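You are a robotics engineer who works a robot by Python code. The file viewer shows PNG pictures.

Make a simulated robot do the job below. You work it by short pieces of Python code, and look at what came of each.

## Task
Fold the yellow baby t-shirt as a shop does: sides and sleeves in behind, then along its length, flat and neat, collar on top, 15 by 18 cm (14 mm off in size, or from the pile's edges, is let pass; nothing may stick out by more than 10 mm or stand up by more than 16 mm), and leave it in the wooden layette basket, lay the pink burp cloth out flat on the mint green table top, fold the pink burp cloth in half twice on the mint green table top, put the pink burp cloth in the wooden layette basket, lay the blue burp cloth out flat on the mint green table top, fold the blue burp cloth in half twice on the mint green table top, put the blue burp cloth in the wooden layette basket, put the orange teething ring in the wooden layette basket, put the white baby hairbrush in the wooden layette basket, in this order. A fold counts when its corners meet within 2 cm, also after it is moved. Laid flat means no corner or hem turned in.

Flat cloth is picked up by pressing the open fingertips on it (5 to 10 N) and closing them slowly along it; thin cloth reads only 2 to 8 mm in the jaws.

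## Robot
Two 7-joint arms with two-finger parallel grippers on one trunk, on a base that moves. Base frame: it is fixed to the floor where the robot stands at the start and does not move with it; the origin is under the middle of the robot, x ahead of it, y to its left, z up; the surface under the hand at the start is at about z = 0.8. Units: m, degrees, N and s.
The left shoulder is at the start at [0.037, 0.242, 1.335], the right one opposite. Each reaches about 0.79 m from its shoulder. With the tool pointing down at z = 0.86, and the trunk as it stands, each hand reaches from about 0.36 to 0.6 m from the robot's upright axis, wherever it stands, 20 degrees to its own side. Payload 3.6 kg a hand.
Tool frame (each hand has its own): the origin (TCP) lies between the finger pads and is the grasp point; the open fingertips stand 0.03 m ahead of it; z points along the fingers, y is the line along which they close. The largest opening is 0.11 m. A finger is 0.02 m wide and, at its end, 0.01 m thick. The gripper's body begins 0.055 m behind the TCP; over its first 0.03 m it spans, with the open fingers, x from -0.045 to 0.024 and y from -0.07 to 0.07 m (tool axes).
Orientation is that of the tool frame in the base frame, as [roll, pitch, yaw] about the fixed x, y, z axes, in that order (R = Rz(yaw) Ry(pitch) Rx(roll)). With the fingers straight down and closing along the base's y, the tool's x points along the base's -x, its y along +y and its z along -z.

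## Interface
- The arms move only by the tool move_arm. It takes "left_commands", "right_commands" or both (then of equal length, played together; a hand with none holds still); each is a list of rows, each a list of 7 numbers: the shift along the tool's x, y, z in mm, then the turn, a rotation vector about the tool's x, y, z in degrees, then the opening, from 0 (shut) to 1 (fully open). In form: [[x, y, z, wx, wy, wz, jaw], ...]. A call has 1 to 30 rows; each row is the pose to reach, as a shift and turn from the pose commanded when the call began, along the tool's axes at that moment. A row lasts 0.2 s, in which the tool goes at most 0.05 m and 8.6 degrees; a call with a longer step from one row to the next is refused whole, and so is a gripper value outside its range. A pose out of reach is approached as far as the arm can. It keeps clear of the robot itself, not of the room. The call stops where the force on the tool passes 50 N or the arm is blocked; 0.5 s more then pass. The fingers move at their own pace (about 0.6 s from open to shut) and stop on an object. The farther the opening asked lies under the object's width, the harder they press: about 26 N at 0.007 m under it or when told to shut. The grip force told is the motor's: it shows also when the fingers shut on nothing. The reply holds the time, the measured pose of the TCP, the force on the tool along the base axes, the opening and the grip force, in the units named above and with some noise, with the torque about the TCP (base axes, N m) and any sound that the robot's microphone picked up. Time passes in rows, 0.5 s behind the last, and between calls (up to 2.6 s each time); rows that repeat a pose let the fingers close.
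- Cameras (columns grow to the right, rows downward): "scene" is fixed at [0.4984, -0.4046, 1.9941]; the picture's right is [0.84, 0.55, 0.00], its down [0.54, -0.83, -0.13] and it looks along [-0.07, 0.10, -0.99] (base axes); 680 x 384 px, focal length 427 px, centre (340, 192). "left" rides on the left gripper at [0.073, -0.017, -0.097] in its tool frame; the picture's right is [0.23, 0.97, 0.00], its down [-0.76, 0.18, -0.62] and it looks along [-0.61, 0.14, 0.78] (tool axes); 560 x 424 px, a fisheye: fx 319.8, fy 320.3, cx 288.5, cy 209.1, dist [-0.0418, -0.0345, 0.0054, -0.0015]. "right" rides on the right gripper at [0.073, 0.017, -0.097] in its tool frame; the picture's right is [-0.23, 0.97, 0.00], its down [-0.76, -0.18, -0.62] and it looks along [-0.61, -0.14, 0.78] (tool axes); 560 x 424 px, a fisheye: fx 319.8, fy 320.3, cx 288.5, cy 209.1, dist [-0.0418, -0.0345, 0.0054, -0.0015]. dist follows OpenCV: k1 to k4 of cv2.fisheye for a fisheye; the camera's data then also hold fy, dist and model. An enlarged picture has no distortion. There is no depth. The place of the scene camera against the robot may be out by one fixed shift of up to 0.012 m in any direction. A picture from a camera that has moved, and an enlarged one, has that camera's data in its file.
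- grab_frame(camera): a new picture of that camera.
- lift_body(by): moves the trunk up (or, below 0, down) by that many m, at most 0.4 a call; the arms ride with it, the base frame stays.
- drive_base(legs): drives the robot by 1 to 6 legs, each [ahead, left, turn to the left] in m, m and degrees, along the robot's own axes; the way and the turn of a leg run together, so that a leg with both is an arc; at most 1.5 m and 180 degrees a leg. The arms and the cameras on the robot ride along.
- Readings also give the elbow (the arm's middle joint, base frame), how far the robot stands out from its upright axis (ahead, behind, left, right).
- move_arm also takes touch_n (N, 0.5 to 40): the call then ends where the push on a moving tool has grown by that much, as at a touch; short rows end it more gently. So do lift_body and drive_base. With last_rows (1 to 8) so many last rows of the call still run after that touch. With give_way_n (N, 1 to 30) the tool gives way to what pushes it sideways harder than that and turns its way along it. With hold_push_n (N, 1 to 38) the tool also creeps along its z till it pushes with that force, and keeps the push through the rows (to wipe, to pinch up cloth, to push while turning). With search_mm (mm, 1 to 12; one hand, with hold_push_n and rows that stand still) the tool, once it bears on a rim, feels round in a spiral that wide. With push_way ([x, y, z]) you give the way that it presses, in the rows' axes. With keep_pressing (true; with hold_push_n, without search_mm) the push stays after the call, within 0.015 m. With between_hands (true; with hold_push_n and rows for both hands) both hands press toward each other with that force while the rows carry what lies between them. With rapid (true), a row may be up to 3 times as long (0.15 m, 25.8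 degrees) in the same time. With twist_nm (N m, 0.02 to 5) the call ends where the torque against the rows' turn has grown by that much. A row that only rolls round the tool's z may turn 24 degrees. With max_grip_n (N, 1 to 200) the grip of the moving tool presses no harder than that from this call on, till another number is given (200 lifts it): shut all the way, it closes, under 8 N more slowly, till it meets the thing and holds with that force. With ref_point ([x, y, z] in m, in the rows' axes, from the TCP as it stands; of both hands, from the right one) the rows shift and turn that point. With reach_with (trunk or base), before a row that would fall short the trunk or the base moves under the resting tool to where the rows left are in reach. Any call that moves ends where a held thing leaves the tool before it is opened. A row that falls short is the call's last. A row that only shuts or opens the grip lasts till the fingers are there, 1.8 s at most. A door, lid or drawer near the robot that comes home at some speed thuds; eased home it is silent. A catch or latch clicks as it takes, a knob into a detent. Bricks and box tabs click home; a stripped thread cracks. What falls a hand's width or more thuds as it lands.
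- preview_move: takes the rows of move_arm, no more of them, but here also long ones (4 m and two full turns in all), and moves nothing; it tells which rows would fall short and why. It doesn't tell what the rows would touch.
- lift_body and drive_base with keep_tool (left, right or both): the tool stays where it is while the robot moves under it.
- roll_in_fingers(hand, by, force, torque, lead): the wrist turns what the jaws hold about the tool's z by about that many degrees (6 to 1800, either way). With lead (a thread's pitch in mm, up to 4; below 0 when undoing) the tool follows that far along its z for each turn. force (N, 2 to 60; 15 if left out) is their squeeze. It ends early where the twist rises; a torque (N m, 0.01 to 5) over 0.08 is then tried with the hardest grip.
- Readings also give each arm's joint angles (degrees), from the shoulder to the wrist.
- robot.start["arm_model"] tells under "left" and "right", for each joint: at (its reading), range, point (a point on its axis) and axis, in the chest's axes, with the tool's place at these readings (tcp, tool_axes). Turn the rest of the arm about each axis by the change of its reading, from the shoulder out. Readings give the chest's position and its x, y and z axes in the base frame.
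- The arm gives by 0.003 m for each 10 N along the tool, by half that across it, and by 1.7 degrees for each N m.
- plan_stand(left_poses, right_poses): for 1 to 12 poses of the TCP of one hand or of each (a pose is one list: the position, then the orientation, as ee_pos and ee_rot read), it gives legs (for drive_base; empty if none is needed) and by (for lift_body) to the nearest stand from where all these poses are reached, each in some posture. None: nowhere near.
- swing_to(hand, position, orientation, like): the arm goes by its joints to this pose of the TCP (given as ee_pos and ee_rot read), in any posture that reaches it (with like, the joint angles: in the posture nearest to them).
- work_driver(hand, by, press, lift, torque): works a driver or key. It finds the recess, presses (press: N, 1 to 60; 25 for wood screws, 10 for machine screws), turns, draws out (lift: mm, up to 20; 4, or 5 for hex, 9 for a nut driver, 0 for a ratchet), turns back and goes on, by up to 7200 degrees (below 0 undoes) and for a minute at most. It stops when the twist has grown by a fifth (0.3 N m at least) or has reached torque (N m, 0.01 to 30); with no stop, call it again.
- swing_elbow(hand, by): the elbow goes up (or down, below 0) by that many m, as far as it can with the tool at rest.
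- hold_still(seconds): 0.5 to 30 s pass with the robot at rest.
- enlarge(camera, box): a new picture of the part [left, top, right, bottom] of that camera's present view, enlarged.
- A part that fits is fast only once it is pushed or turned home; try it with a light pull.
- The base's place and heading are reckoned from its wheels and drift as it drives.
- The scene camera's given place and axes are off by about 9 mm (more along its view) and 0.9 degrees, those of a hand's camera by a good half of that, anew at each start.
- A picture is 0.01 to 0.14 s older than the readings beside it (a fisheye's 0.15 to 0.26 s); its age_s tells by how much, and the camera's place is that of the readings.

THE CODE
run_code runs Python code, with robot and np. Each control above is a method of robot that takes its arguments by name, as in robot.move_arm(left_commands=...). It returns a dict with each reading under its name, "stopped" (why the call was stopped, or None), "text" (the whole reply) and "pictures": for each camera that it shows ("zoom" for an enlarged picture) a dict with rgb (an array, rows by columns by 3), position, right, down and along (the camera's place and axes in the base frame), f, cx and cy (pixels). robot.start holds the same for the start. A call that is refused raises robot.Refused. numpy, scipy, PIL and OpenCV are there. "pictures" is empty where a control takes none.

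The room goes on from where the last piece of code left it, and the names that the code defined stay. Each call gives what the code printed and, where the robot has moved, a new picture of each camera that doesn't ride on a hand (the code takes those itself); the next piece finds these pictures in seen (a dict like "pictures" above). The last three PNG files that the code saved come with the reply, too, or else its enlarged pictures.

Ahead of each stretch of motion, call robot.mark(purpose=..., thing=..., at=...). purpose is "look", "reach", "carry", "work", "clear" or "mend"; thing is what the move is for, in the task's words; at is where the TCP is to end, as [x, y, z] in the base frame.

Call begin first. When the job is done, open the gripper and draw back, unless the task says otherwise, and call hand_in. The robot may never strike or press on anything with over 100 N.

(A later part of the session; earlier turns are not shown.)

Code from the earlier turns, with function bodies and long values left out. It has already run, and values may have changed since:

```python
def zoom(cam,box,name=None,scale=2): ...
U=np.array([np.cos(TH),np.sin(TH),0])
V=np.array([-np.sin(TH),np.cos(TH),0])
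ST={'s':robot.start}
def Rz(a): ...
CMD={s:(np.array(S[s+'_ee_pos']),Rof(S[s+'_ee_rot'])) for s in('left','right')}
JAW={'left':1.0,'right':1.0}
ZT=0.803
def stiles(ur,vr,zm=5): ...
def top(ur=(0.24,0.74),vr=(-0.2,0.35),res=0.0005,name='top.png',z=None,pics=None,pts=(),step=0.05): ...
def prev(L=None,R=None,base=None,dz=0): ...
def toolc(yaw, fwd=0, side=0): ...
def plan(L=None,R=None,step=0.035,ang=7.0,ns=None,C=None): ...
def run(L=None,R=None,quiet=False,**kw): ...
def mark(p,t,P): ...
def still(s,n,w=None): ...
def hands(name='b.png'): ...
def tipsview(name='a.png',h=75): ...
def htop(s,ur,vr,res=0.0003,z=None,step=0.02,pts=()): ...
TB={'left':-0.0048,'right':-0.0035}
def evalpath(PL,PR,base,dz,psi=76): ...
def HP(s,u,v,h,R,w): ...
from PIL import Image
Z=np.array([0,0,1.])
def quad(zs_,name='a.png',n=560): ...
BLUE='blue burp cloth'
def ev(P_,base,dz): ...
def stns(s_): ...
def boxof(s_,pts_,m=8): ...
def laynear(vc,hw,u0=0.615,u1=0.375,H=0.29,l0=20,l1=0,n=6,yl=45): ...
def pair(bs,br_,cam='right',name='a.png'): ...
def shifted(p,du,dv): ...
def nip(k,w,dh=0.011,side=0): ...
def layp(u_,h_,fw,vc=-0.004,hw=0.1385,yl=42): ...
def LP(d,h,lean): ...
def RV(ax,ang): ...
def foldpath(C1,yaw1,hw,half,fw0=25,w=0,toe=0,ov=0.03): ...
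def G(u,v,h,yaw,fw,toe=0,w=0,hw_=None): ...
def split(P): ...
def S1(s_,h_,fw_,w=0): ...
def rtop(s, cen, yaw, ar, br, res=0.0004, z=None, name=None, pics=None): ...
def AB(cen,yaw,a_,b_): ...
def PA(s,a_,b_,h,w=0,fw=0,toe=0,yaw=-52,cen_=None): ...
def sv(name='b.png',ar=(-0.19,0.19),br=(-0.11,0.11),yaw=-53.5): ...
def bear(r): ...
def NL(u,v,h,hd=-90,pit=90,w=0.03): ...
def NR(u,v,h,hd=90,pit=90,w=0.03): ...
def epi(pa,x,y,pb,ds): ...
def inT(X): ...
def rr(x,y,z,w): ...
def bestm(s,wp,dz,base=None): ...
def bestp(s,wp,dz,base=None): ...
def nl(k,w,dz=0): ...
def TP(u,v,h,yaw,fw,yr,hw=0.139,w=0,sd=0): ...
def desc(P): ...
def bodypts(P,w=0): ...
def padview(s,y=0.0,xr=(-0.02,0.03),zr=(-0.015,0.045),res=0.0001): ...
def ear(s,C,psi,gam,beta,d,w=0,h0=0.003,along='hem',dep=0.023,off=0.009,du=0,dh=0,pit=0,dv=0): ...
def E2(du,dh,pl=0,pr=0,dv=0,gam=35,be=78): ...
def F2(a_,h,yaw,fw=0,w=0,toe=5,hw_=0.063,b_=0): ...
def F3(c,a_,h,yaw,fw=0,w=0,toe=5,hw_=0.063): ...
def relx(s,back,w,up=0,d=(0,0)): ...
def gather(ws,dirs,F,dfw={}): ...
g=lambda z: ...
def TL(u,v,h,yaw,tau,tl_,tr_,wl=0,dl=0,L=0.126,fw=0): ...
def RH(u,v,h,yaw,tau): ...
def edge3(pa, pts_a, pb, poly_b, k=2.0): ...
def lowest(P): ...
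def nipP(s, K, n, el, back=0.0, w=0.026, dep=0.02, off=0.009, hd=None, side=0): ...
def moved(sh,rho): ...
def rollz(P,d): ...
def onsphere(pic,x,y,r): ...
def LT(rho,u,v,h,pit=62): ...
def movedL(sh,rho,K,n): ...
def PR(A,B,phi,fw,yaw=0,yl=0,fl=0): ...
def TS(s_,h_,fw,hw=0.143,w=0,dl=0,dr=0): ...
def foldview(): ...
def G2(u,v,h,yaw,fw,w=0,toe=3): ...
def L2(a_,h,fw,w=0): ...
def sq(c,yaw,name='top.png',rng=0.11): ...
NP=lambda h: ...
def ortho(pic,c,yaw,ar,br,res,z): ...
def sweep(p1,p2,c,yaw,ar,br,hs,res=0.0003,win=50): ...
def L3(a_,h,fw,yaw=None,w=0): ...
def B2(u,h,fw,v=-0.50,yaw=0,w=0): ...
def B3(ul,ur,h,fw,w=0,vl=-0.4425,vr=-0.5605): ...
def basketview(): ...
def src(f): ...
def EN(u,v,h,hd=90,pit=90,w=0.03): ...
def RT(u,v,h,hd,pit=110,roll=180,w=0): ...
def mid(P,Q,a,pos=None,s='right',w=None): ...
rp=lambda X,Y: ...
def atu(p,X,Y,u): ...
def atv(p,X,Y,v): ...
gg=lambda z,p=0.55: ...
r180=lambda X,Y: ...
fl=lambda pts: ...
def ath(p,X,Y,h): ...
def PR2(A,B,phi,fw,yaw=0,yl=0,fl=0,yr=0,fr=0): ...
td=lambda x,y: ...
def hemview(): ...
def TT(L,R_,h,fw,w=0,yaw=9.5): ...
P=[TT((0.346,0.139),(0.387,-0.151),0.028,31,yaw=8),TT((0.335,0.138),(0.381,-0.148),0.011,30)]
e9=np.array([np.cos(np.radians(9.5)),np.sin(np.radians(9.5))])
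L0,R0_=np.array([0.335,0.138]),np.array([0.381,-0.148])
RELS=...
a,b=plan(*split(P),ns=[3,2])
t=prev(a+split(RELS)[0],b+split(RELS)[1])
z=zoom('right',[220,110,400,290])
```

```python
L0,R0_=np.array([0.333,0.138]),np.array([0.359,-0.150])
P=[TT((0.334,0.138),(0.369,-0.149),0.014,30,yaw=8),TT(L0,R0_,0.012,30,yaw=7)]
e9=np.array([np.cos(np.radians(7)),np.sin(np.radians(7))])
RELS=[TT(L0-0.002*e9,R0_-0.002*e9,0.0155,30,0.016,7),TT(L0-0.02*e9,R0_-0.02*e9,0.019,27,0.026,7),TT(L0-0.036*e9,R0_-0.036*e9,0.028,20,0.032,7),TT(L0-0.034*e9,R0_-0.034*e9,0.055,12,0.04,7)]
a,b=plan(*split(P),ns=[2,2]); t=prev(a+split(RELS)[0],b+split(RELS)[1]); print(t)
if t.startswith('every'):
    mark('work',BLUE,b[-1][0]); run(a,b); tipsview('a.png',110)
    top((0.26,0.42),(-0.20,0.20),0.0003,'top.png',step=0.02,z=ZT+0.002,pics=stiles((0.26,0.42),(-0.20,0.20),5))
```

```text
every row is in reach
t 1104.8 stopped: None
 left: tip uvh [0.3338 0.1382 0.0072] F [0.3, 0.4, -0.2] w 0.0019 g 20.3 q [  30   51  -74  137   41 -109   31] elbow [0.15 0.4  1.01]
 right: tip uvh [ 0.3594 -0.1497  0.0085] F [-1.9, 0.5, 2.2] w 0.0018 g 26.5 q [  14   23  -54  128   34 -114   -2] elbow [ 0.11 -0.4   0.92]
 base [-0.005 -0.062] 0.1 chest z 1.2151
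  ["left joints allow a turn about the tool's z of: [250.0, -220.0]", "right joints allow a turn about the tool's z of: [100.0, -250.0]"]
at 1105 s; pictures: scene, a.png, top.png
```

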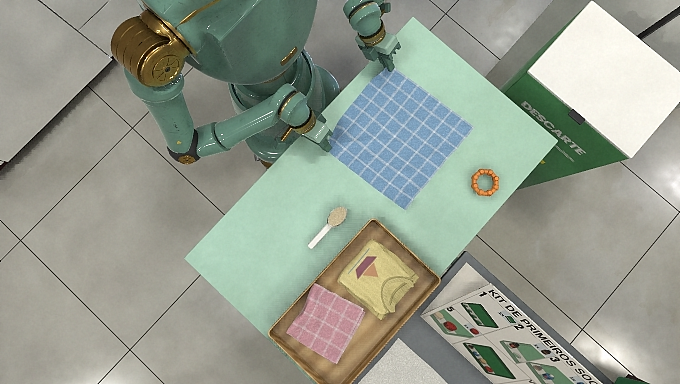

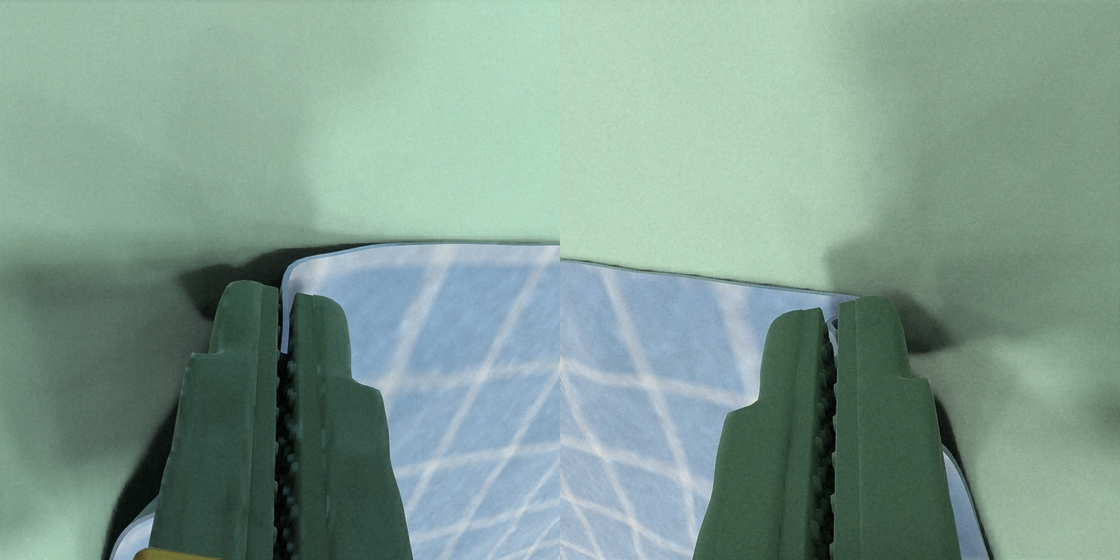

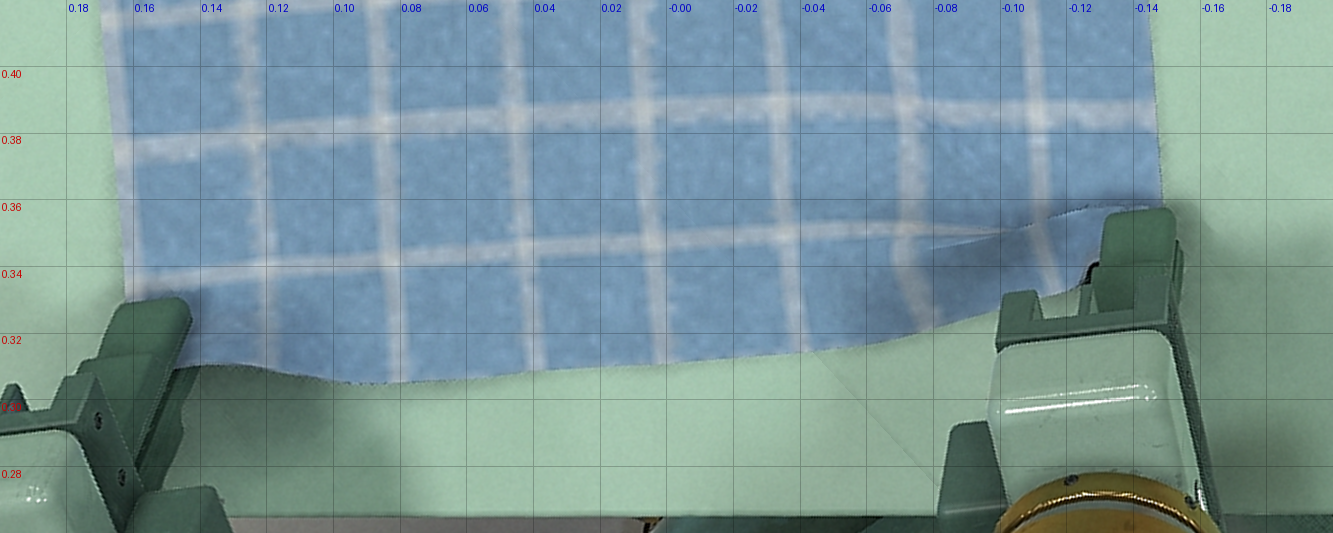

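```python
Rq=lambda u,v,h,fw,w=0:HP('right',u,v,h,Rz(4)@toolc(90,fw,0),w)
R_=[Rq(0.363,-0.149,0.03,32),Rq(0.361,-0.149,0.044,34),Rq(0.348,-0.15,0.03,33),Rq(0.338,-0.15,0.016,32)]
_,b=plan(None,R_,ns=[2,2,2,2]); t=prev(None,b); print(t)
if t.startswith('every'):
    mark('work',BLUE,b[-1][0]); run(None,b); tipsview('a.png',110)
    top((0.26,0.42),(-0.20,0.20),0.0003,'top.png',step=0.02,z=ZT+0.002,pics=stiles((0.26,0.42),(-0.20,0.20),5))
```

```text
every row is in reach
t 1106.8 stopped: None
 left: tip uvh [0.3337 0.138  0.0072] F [0.2, 0.3, -0.2] w 0.0019 g 19.8 q [  30   51  -74  137   41 -109   31] elbow [0.15 0.4  1.01]
 right: tip uvh [ 0.3379 -0.1498  0.0122] F [-2.1, 0.5, 1.2] w 0.0018 g 26.4 q [  11   24  -56  131   28 -116    3] elbow [ 0.09 -0.41  0.92]
 base [-0.005 -0.062] 0.1 chest z 1.2152
  ["right joints allow a turn about the tool's z of: [100.0, -260.0]"]
at 1107 s; pictures: scene, a.png, top.png
```

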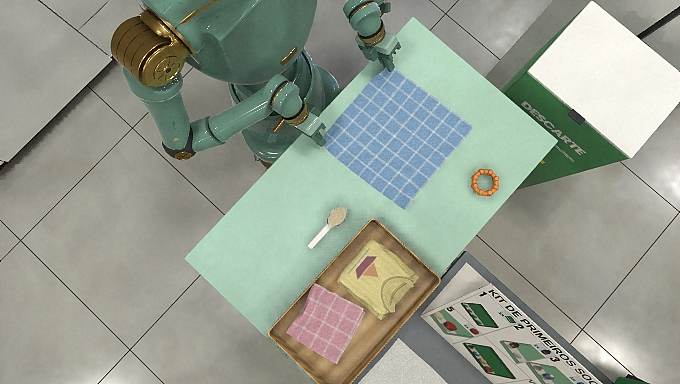

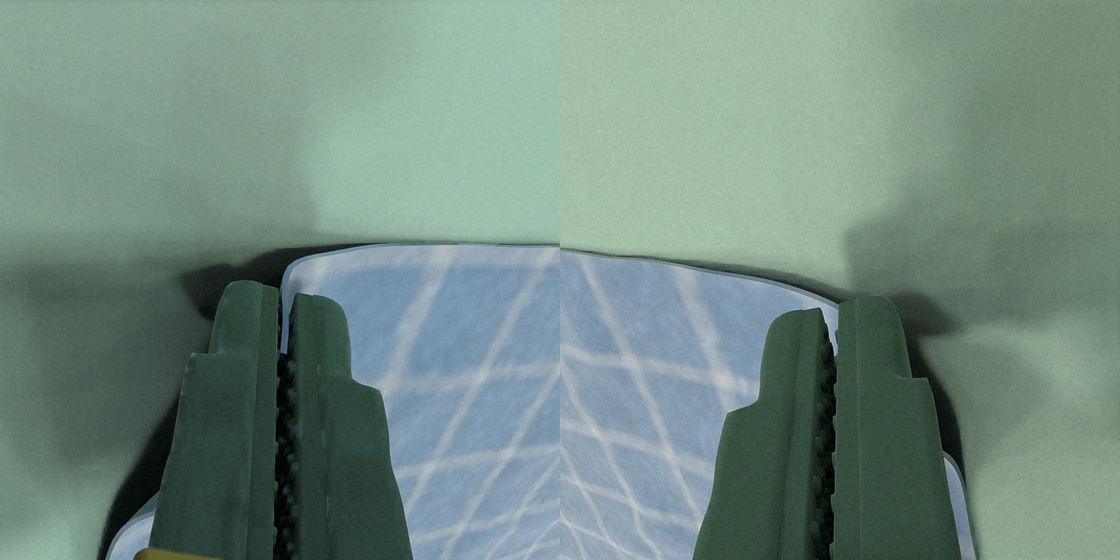

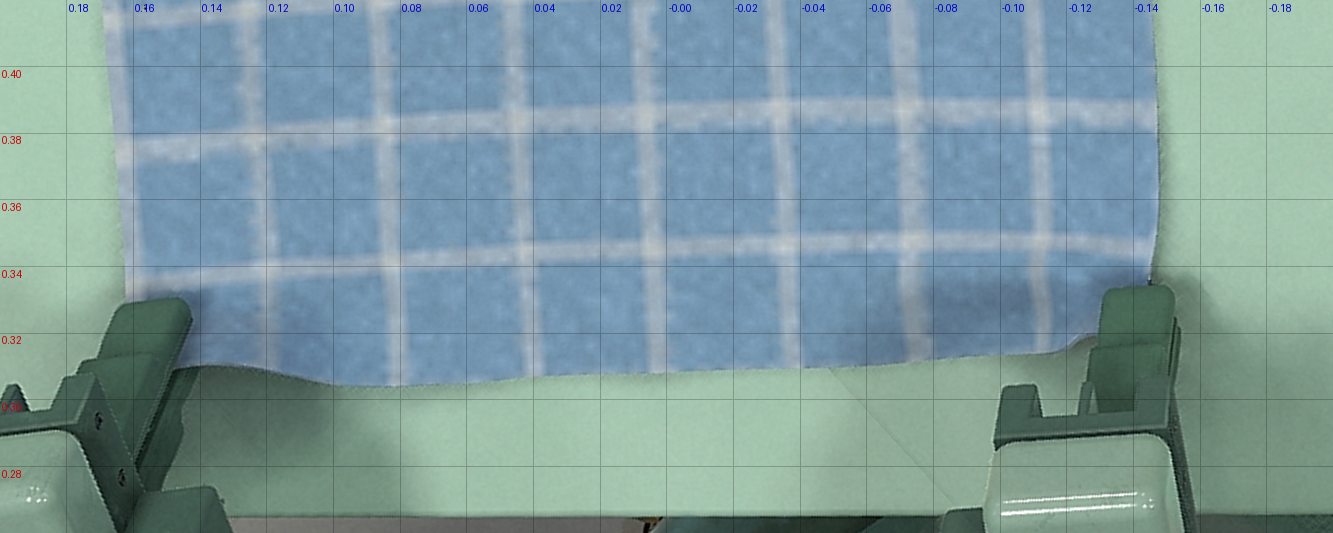

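```python
L0,R0_=np.array([0.333,0.138]),np.array([0.338,-0.150]); e9=np.array([np.cos(np.radians(4)),np.sin(np.radians(4))])
RELS=[TT(L0-0.002*e9,R0_-0.002*e9,0.017,30,0.018,5),TT(L0-0.02*e9,R0_-0.02*e9,0.021,26,0.028,5),TT(L0-0.036*e9,R0_-0.036*e9,0.03,19,0.034,4),TT(L0-0.03*e9,R0_-0.03*e9,0.058,12,0.042,4)]
a,b=plan(*split(RELS),ns=[3,2,2,2]); t=prev(a,b); print(t)
if t.startswith('every'):
    mark('clear',BLUE,b[-1][0]); run(a,b); P_=hands('b.png')
    top((0.26,0.68),(-0.20,0.22),0.0004,'top.png',step=0.02,z=ZT+0.001,pics=stiles((0.26,0.68),(-0.20,0.22),5))
```

```text
every row is in reach
t 1110.6 stopped: None
 left: tip uvh [0.3026 0.1352 0.0538] F [0.1, 0.2, 0.0] w 0.0419 g 0.0 q [  40   52  -67  143   80 -121   34] elbow [0.18 0.41 1.04]
 right: tip uvh [ 0.3076 -0.1519  0.0547] F [-1.5, 0.0, 1.0] w 0.0418 g 0.0 q [  57   32  -84  134   87 -127   46] elbow [ 0.27 -0.44  1.03]
 base [-0.005 -0.062] 0.1 chest z 1.2156
  ["left joints allow a turn about the tool's z of: [210.0, -140.0]", "right joints allow a turn about the tool's z of: [120.0, -220.0]"]
at 1111 s; pictures: scene, b.png, top.png
```

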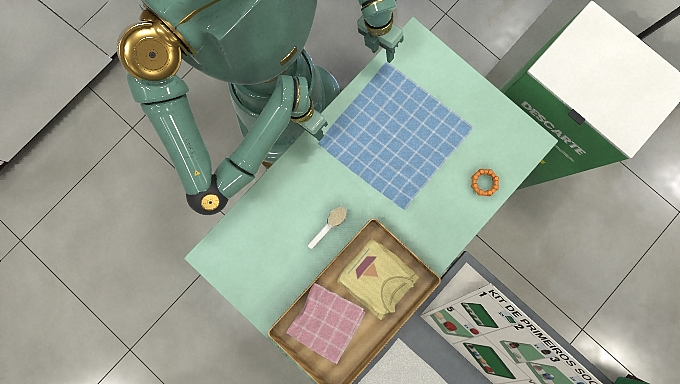

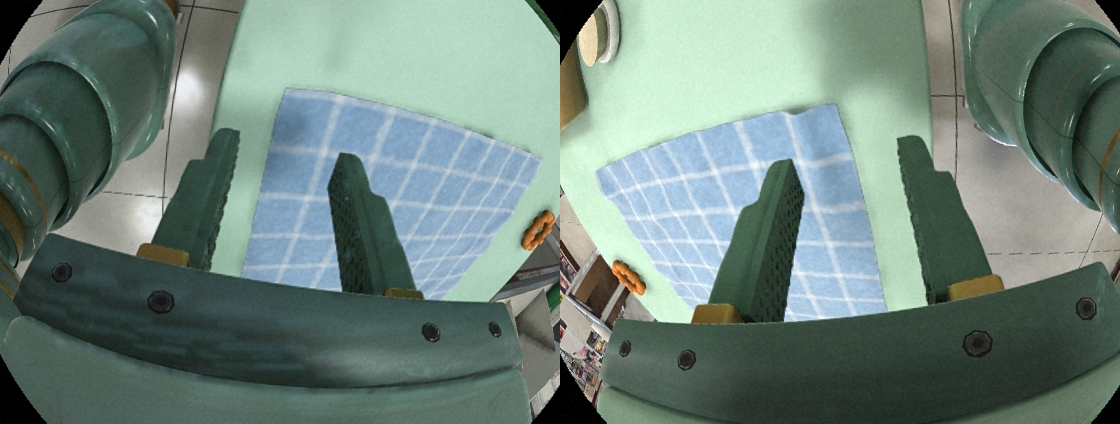

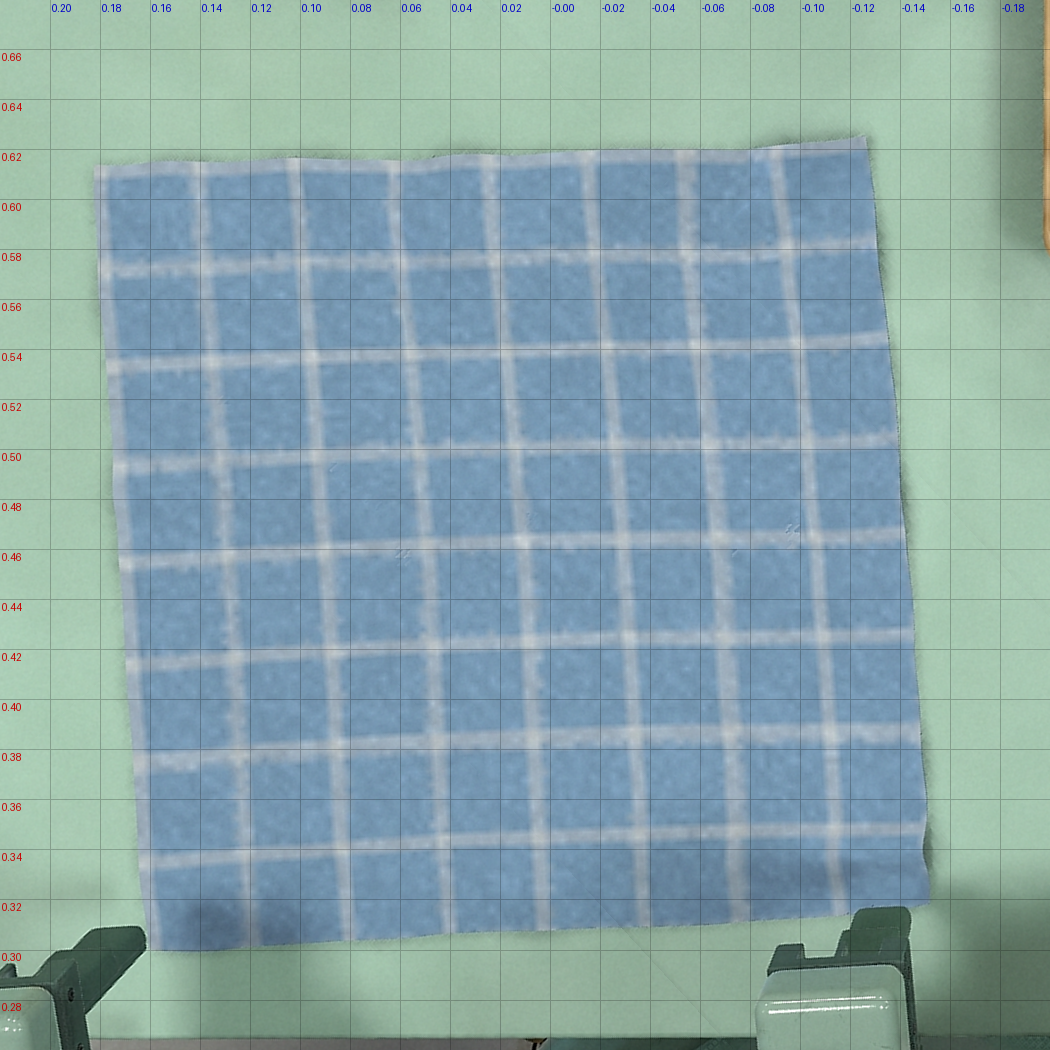

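```python
cen=(0.480,0.010); YF=3.0; ea=Rz(YF)@U; eb=Rz(YF)@V
HV=[PA('left',0.001,0.133,0.03,0.05,yaw=YF),PA('right',-0.001,-0.133,0.03,0.05,yaw=YF)]
MID=[PA('left',-0.08,0.133,0.065,0.048,fw=6,yaw=YF),PA('right',-0.08,-0.14,0.065,0.048,fw=6,yaw=YF)]
hw2=0.134; YL=13; c2=(0.606,0.022)
def L2(a_,h,fw,w=0): q=AB(c2,YL,a_,0); return G2(q[0],q[1],h,YL,fw,w,toe=0)
LAY=[L2(*x) for x in((0.03,0.165,10),(0.012,0.149,14),(-0.012,0.137,17),(-0.04,0.124,20),(-0.07,0.104,21),(-0.108,0.07,22),(-0.137,0.041,23),(-0.156,0.023,24),(-0.165,0.015,24))]
print([ev([x],None,0) for x in [HV]+LAY]); print([ev([x],None,-0.07) for x in [HV]+LAY])
a,b=plan(*split([MID,HV]),ns=[4,4]); t=prev(a+split(LAY)[0],b+split(LAY)[1]); print(t)
if t.startswith('every'):
    mark('reach',BLUE,a[-1][0]); run(a,b)
    Image.fromarray(np.hstack([rtop('left',cen,YF,(-0.18,0.18),(0.06,0.2),0.0004,z=ZT+TB['left']+0.001),rtop('right',cen,YF,(-0.18,0.18),(-0.2,-0.06),0.0004,z=ZT+TB['right']+0.001)])).save('a.png'); hands('b.png')
```

```text
[(40.0, 0.142, 82.0, 0.246), (12.0, 0.144, 16.0, 0.359), (27.0, 0.144, 49.0, 0.328), (35.0, 0.144, 65.0, 0.295), (40.0, 0.144, 78.0, 0.259), (34.0, 0.144, 88.0, 0.228), (28.0, 0.144, 96.0, 0.192), (25.0, 0.144, 102.0, 0.164), (23.0, 0.144, 105.0, 0.144), (23.0, 0.144, 106.0, 0.136)]
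[(38.0, 0.142, 93.0, 0.226), (22.0, 0.144, 39.0, 0.342), (31.0, 0.144, 59.0, 0.308), (38.0, 0.144, 73.0, 0.273), (34.0, 0.144, 86.0, 0.236), (26.0, 0.144, 96.0, 0.204), (19.0, 0.144, 106.0, 0.169), (14.0, 0.144, 112.0, 0.142), (12.0, 0.144, 116.0, 0.124), (11.0, 0.144, 117.0, 0.116)]
every row is in reach
t 1112.8 stopped: None
 left: tip uvh [0.474  0.1441 0.0241] F [-0.1, 0.3, 0.3] w 0.0499 g 0.0 q [  54   36  -60   95   95 -116    0] elbow [0.26 0.34 1.04]
 right: tip uvh [ 0.4859 -0.1229  0.0272] F [-1.2, -0.2, 0.8] w 0.0508 g 0.0 q [  63   15  -70   82   94 -115    4] elbow [ 0.32 -0.36  1.05]
 base [-0.005 -0.062] 0.1 chest z 1.2151
  ["left joints allow a turn about the tool's z of: [170.0, -170.0]", "right joints allow a turn about the tool's z of: [170.0, -170.0]"]
at 1113 s; pictures: scene, a.png, b.png
```

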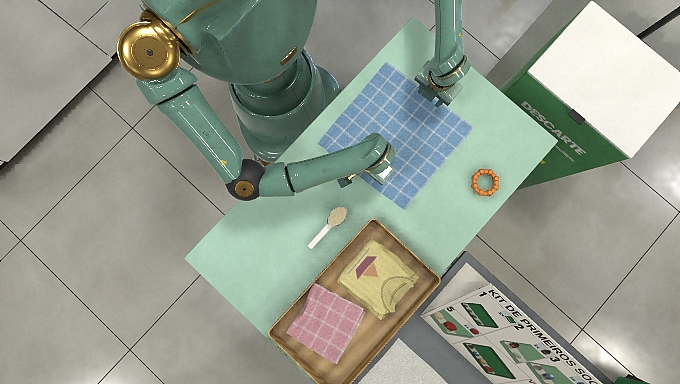

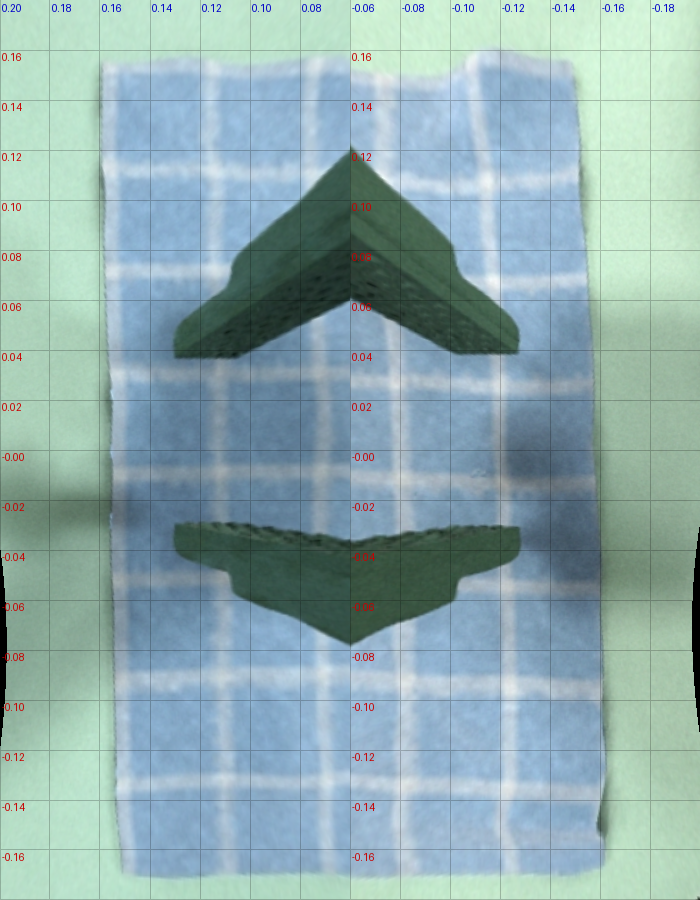

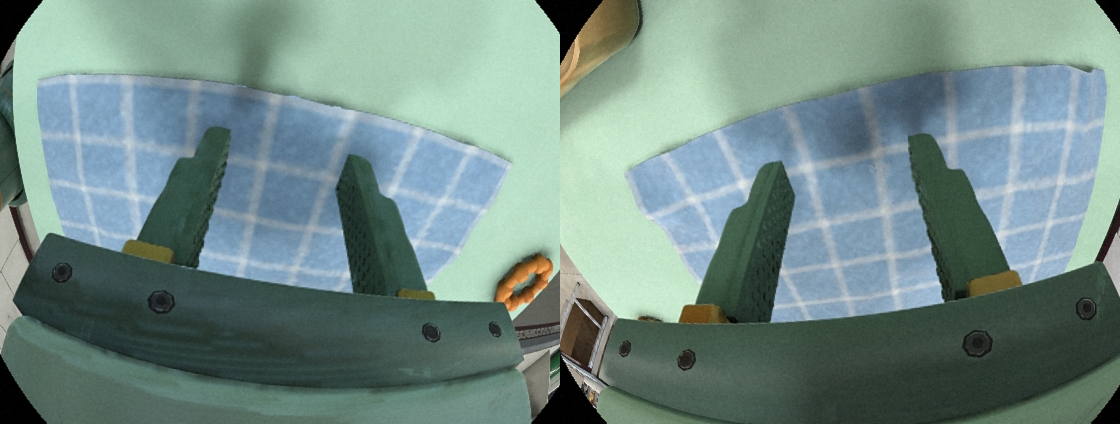

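```python
tq0={s:np.array(ST['s'][s+'_ft_torque']) for s in('left','right')}
WL=[PA('left',-0.002,0.135,0.004,0.05,yaw=YF)]; WR=[PA('right',-0.006,-0.138,0.004,0.05,yaw=YF)]
a,b=plan(WL,WR,ns=[2]); mark('reach',BLUE,WL[-1][0]); r=run(a,b,quiet=True)
r=run(still('left',5),still('right',5),hold_push_n=8); bear(r); tipsview('a.png',110)
```

```text
t 1114.8 stopped: None
 left: tip uvh [ 0.4711  0.1447 -0.0046] F [-1.0, 0.5, 8.6] w 0.0502 g 1.1 q [  51   35  -60   92   90 -112   -4] elbow [0.26 0.34 1.03]
 right: tip uvh [ 0.4817 -0.1277 -0.0026] F [-1.5, -0.9, 9.0] w 0.0502 g 0.8 q [  60   15  -70   80   89 -111    1] elbow [ 0.31 -0.36  1.03]
 base [-0.005 -0.062] 0.1 chest z 1.2152
  ["left joints allow a turn about the tool's z of: [160.0, -170.0]", "right joints allow a turn about the tool's z of: [170.0, -170.0]"]
left load at a=-0.0163 of +-0.027
right load at a=-0.0128 of +-0.027
at 1115 s; pictures: scene, a.png
```

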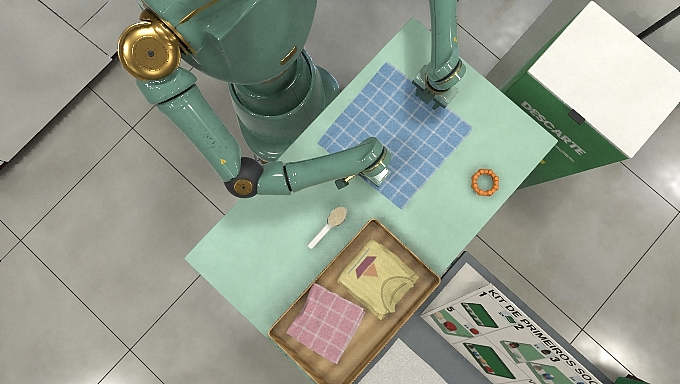

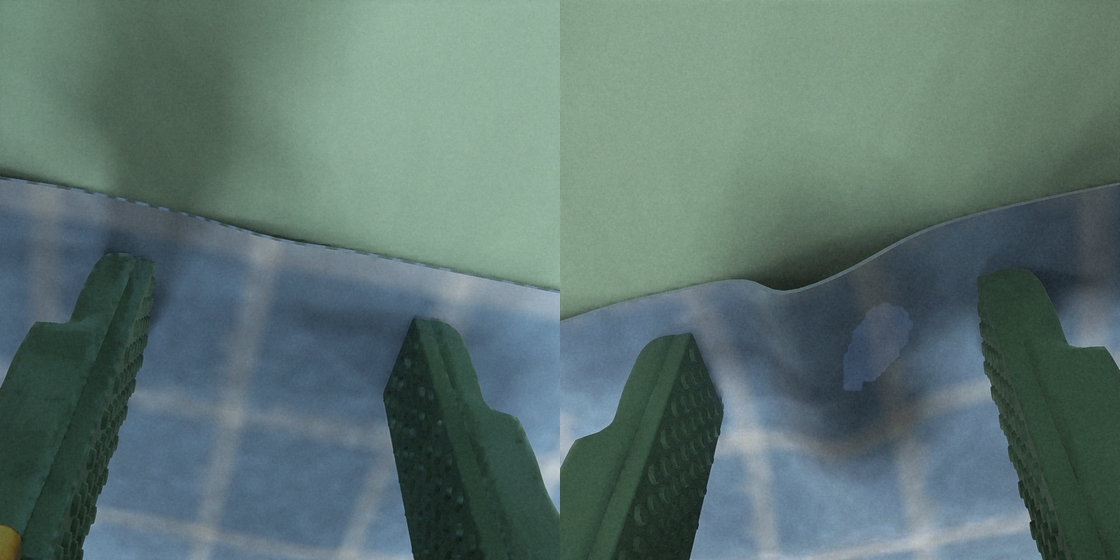

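```python
mark('work',BLUE,CMD['left'][0]+0.014*ea)
r=gather([0.045,0.04,0.035,0.03,0.026,0.022],{'left':ea,'right':ea},8,{'left':-0.3,'right':-0.25}); bear(r); tipsview('a.png',90)
top((0.28,0.66),(-0.19,0.21),0.0004,'top.png',step=0.02,z=ZT+0.001,pics=stiles((0.28,0.66),(-0.19,0.21),5))
```

```text
t 1116.6 stopped: None
 left: tip uvh [ 0.4853  0.1452 -0.0044] F [-1.8, 0.4, 8.0] w 0.0212 g 0.3 q [  53   33  -59   88   90 -111   -6] elbow [0.27 0.33 1.03]
 right: tip uvh [ 0.4952 -0.1269 -0.0028] F [-2.0, -0.7, 6.8] w 0.0205 g 0.0 q [  60   14  -69   76   89 -110   -2] elbow [ 0.31 -0.35  1.04]
 base [-0.005 -0.062] 0.1 chest z 1.2151
  ["left joints allow a turn about the tool's z of: [160.0, -180.0]", "right joints allow a turn about the tool's z of: [170.0, -170.0]"]
left load at a=0.0022 of +-0.013
right load at a=0.0029 of +-0.012
at 1117 s; pictures: scene, a.png, top.png
```

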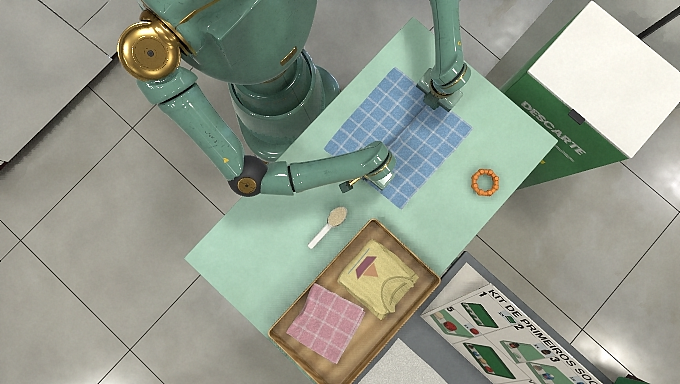

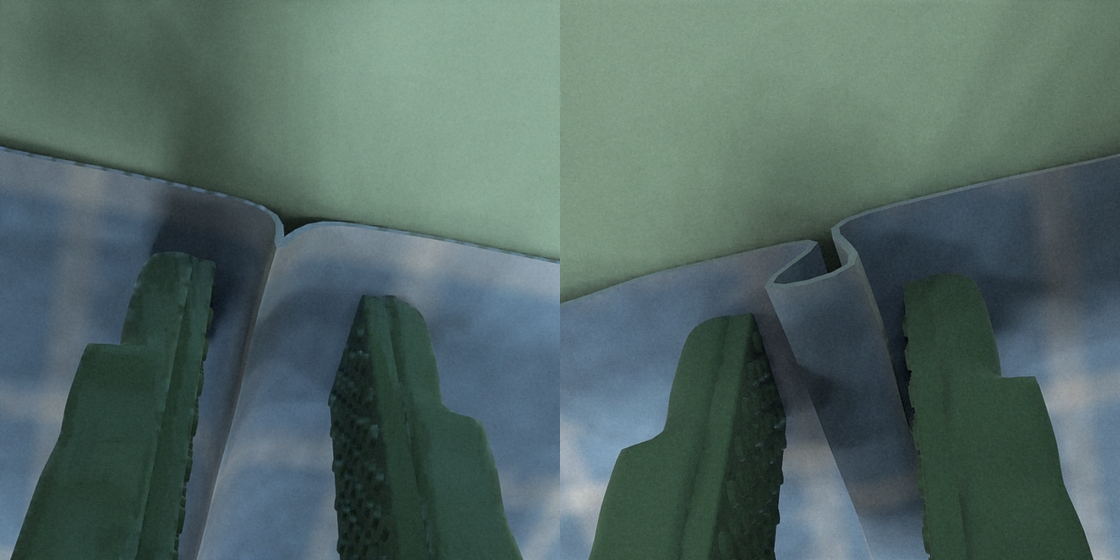

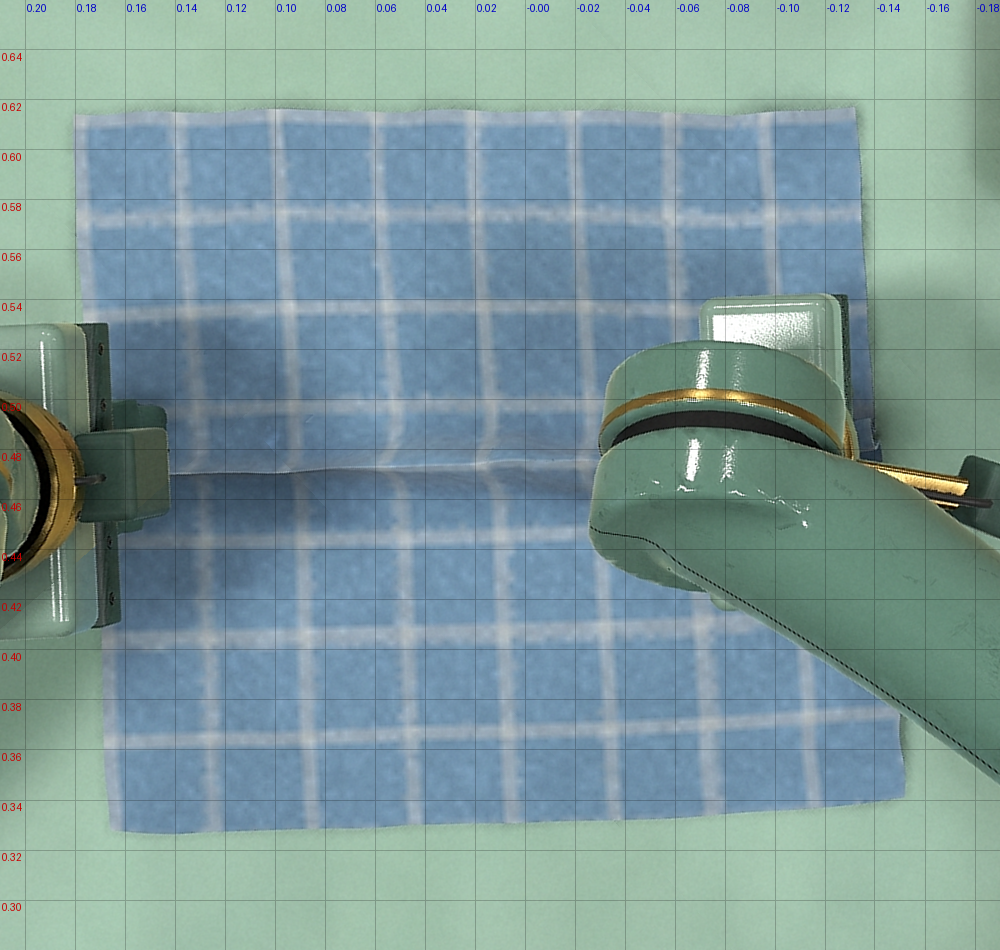

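```python
p,R=CMD['right']; JAW['right']=0.0205/0.11
b=[(p+Z*0.006,R,0.0205/0.11),(p+Z*0.016,R,0.0205/0.11),(p+Z*0.024-ea*0.004,R,0.028/0.11),(p+Z*0.024-ea*0.007,R,0.035/0.11)]
mark('mend',BLUE,b[-1][0]); run(None,b)
z=zoom('right',[188,40,388,240]); Image.fromarray(gg(z,0.7)).resize((900,900),Image.LANCZOS).save('a.png')
Image.fromarray(np.hstack([rtop('left',cen,YF,(-0.10,0.10),(0.10,0.18),0.0002,z=ZT+TB['left']+0.002),rtop('right',cen,YF,(-0.10,0.10),(-0.18,-0.10),0.0002,z=ZT+TB['right']+0.003)])).save('b.png')
```

```text
t 1117.7 stopped: None
 left: tip uvh [ 0.4856  0.1452 -0.0044] F [-1.8, 0.6, 8.1] w 0.0212 g 0.1 q [  53   33  -59   88   90 -111   -6] elbow [0.27 0.33 1.03]
 right: tip uvh [ 0.4885 -0.1286  0.0191] F [-1.2, -0.1, 0.6] w 0.0346 g 0.0 q [  62   16  -70   81   93 -114    3] elbow [ 0.32 -0.36  1.04]
 base [-0.005 -0.062] 0.1 chest z 1.215
  ["right joints allow a turn about the tool's z of: [170.0, -170.0]"]
at 1118 s; pictures: scene, a.png, b.png
```

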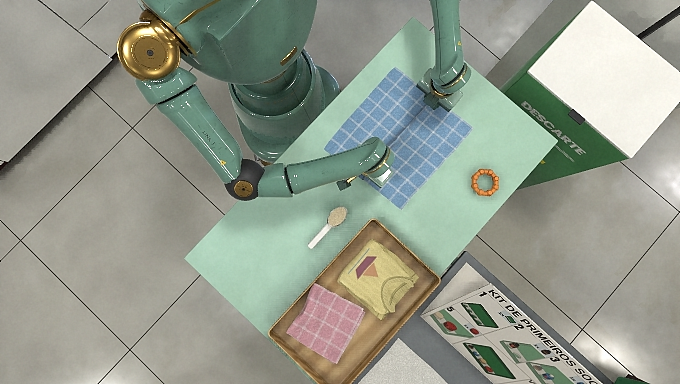

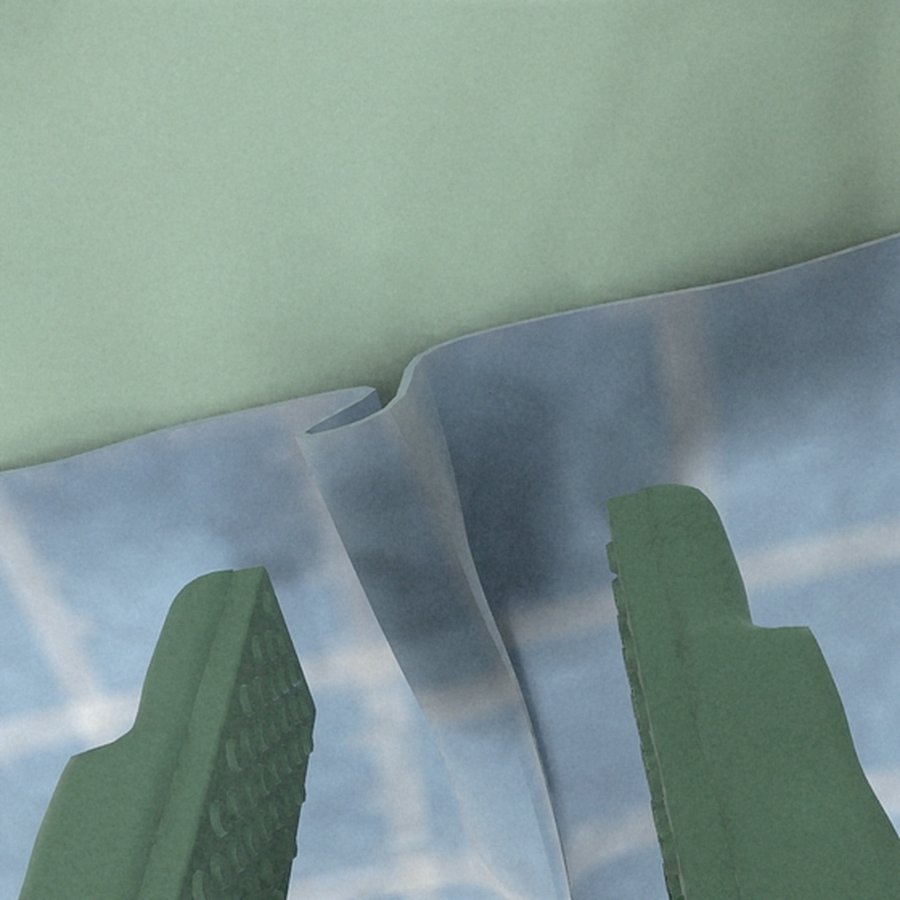

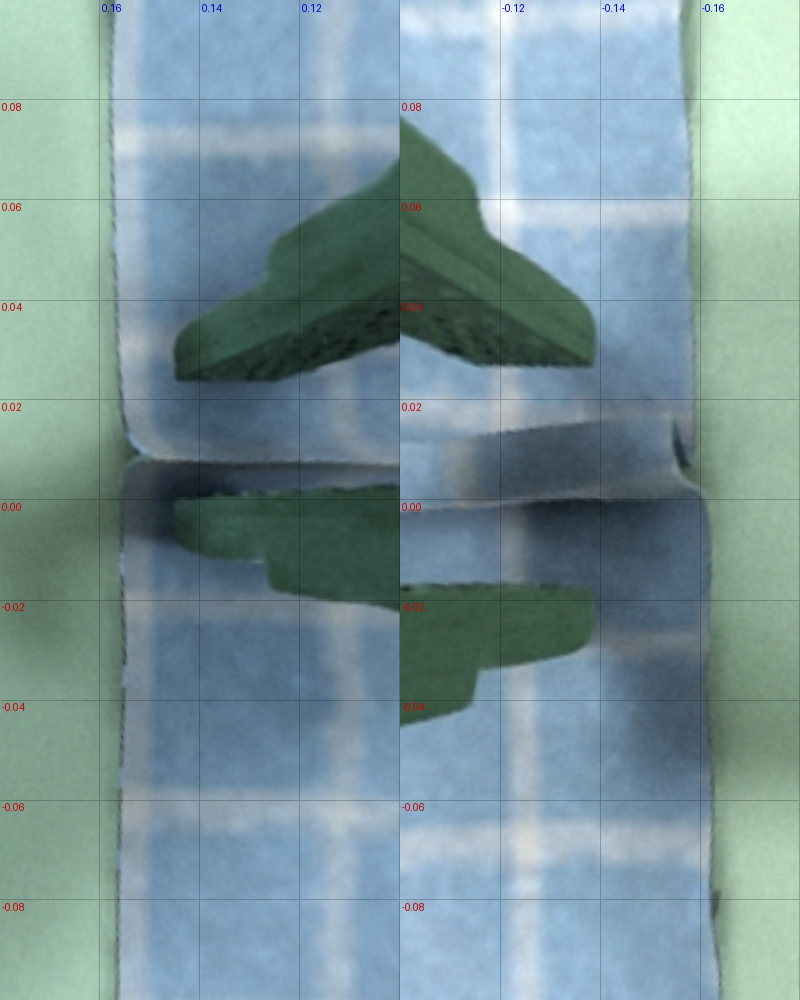

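```python
WR=[PA('right',0.0012,-0.139,0.016,0.040,fw=-0.25,yaw=YF),PA('right',0.0012,-0.139,0.004,0.040,fw=-0.25,yaw=YF)]
_,b=plan(None,WR,ns=[1,2]); run(None,b,quiet=True); r=run(None,still('right',4),hold_push_n=8); bear(r)
A_=rtop('right',cen,YF,(-0.08,0.08),(-0.18,-0.10),0.0002,z=ZT+TB['right']+0.003); Image.fromarray(A_).save('b.png')
z=zoom('right',[188,40,388,240]); Image.fromarray(gg(z,0.7)).resize((700,700),Image.LANCZOS).save('a.png')
```

```text
t 1119.7 stopped: None
 left: tip uvh [ 0.4855  0.1451 -0.0044] F [-0.7, 0.1, 7.8] w 0.0212 g 0.2 q [  53   33  -59   88   90 -111   -6] elbow [0.27 0.33 1.03]
 right: tip uvh [ 0.4885 -0.1283 -0.0027] F [-2.3, -0.4, 8.4] w 0.0395 g 0.1 q [  60   15  -70   78   89 -110   -1] elbow [ 0.31 -0.36  1.03]
 base [-0.005 -0.062] 0.1 chest z 1.2152
  ["right joints allow a turn about the tool's z of: [170.0, -170.0]"]
left load at a=0.0016 of +-0.013
right load at a=0.0088 of +-0.022
at 1120 s; pictures: scene, b.png, a.png
```

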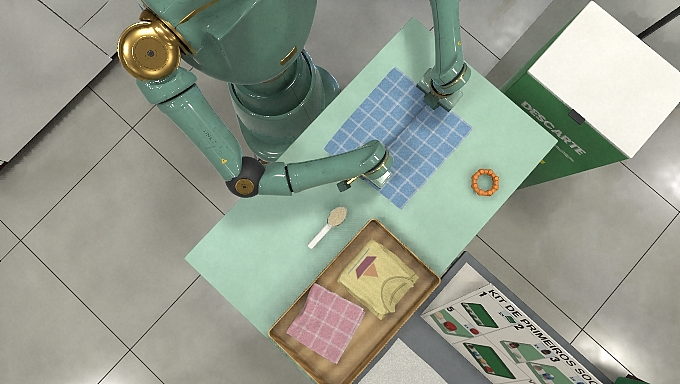

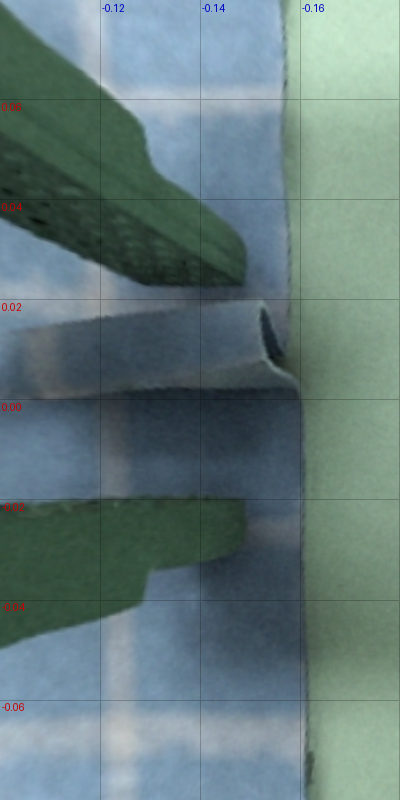

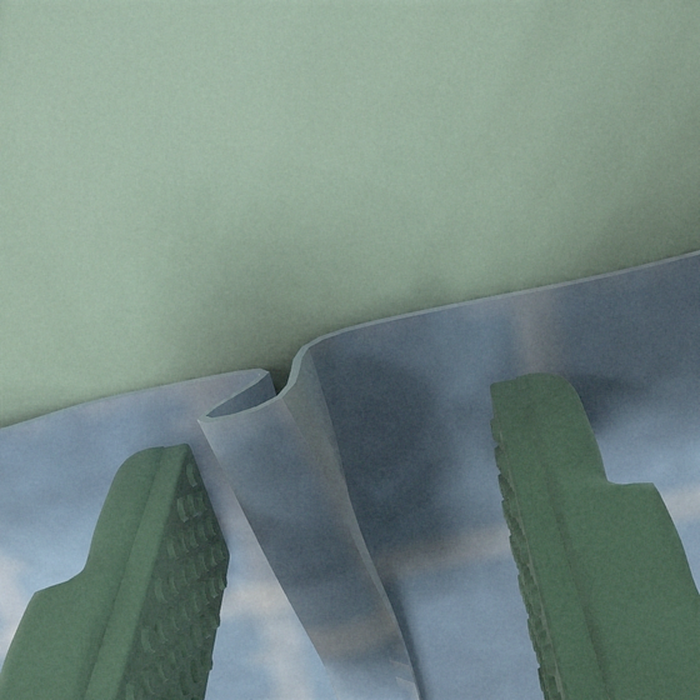

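```python
JAW['right']=0.04/0.11; mark('work',BLUE,CMD['right'][0]+0.018*ea)
r=gather([0.035,0.03,0.026,0.022],{'right':ea},8,{'right':0.15}); z0=zoom('right',[198,60,378,240])
JAW['left']=JAW['right']=0.021/0.11
r=gather([0.017,0.012,0.0,0.0],{'left':ea,'right':ea},7)
zs=[z0,zoom('right',[198,60,378,240]),zoom('left',[198,60,378,240])]
for z in zs: z['rgb']=gg(z,0.7)
quad(zs,'a.png',600)
top((0.28,0.66),(-0.19,0.21),0.0005,'top.png',step=0.02,z=ZT+0.001,pics=stiles((0.28,0.66),(-0.19,0.21),5))
```

```text
t 1121.1 stopped: None
 left: tip uvh [ 0.4855  0.1452 -0.0044] F [-0.6, -0.2, 7.5] w 0.0212 g 0.6 q [  53   33  -59   88   90 -111   -6] elbow [0.27 0.33 1.03]
 right: tip uvh [ 0.4971 -0.1273 -0.0028] F [-2.4, 0.3, 7.2] w 0.0215 g 0.0 q [  61   14  -69   75   89 -110   -3] elbow [ 0.31 -0.35  1.04]
 base [-0.005 -0.062] 0.1 chest z 1.2152
  ["right joints allow a turn about the tool's z of: [170.0, -160.0]"]
t 1127.2 stopped: None
 left: tip uvh [ 0.4934  0.1461 -0.0046] F [-1.8, 0.2, 8.2] w 0.003 g 4.2 q [  53   32  -59   86   90 -111   -8] elbow [0.27 0.33 1.03]
 right: tip uvh [ 0.506  -0.1266 -0.002 ] F [-2.0, -0.2, 6.4] w 0.004 g 6.9 q [  61   13  -69   73   88 -109   -5] elbow [ 0.32 -0.34  1.04]
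 base [-0.005 -0.062] 0.1 chest z 1.2152
  ["left joints allow a turn about the tool's z of: [160.0, -180.0]", "right joints allow a turn about the tool's z of: [180.0, -160.0]"]
at 1127 s; pictures: scene, a.png, top.png
```

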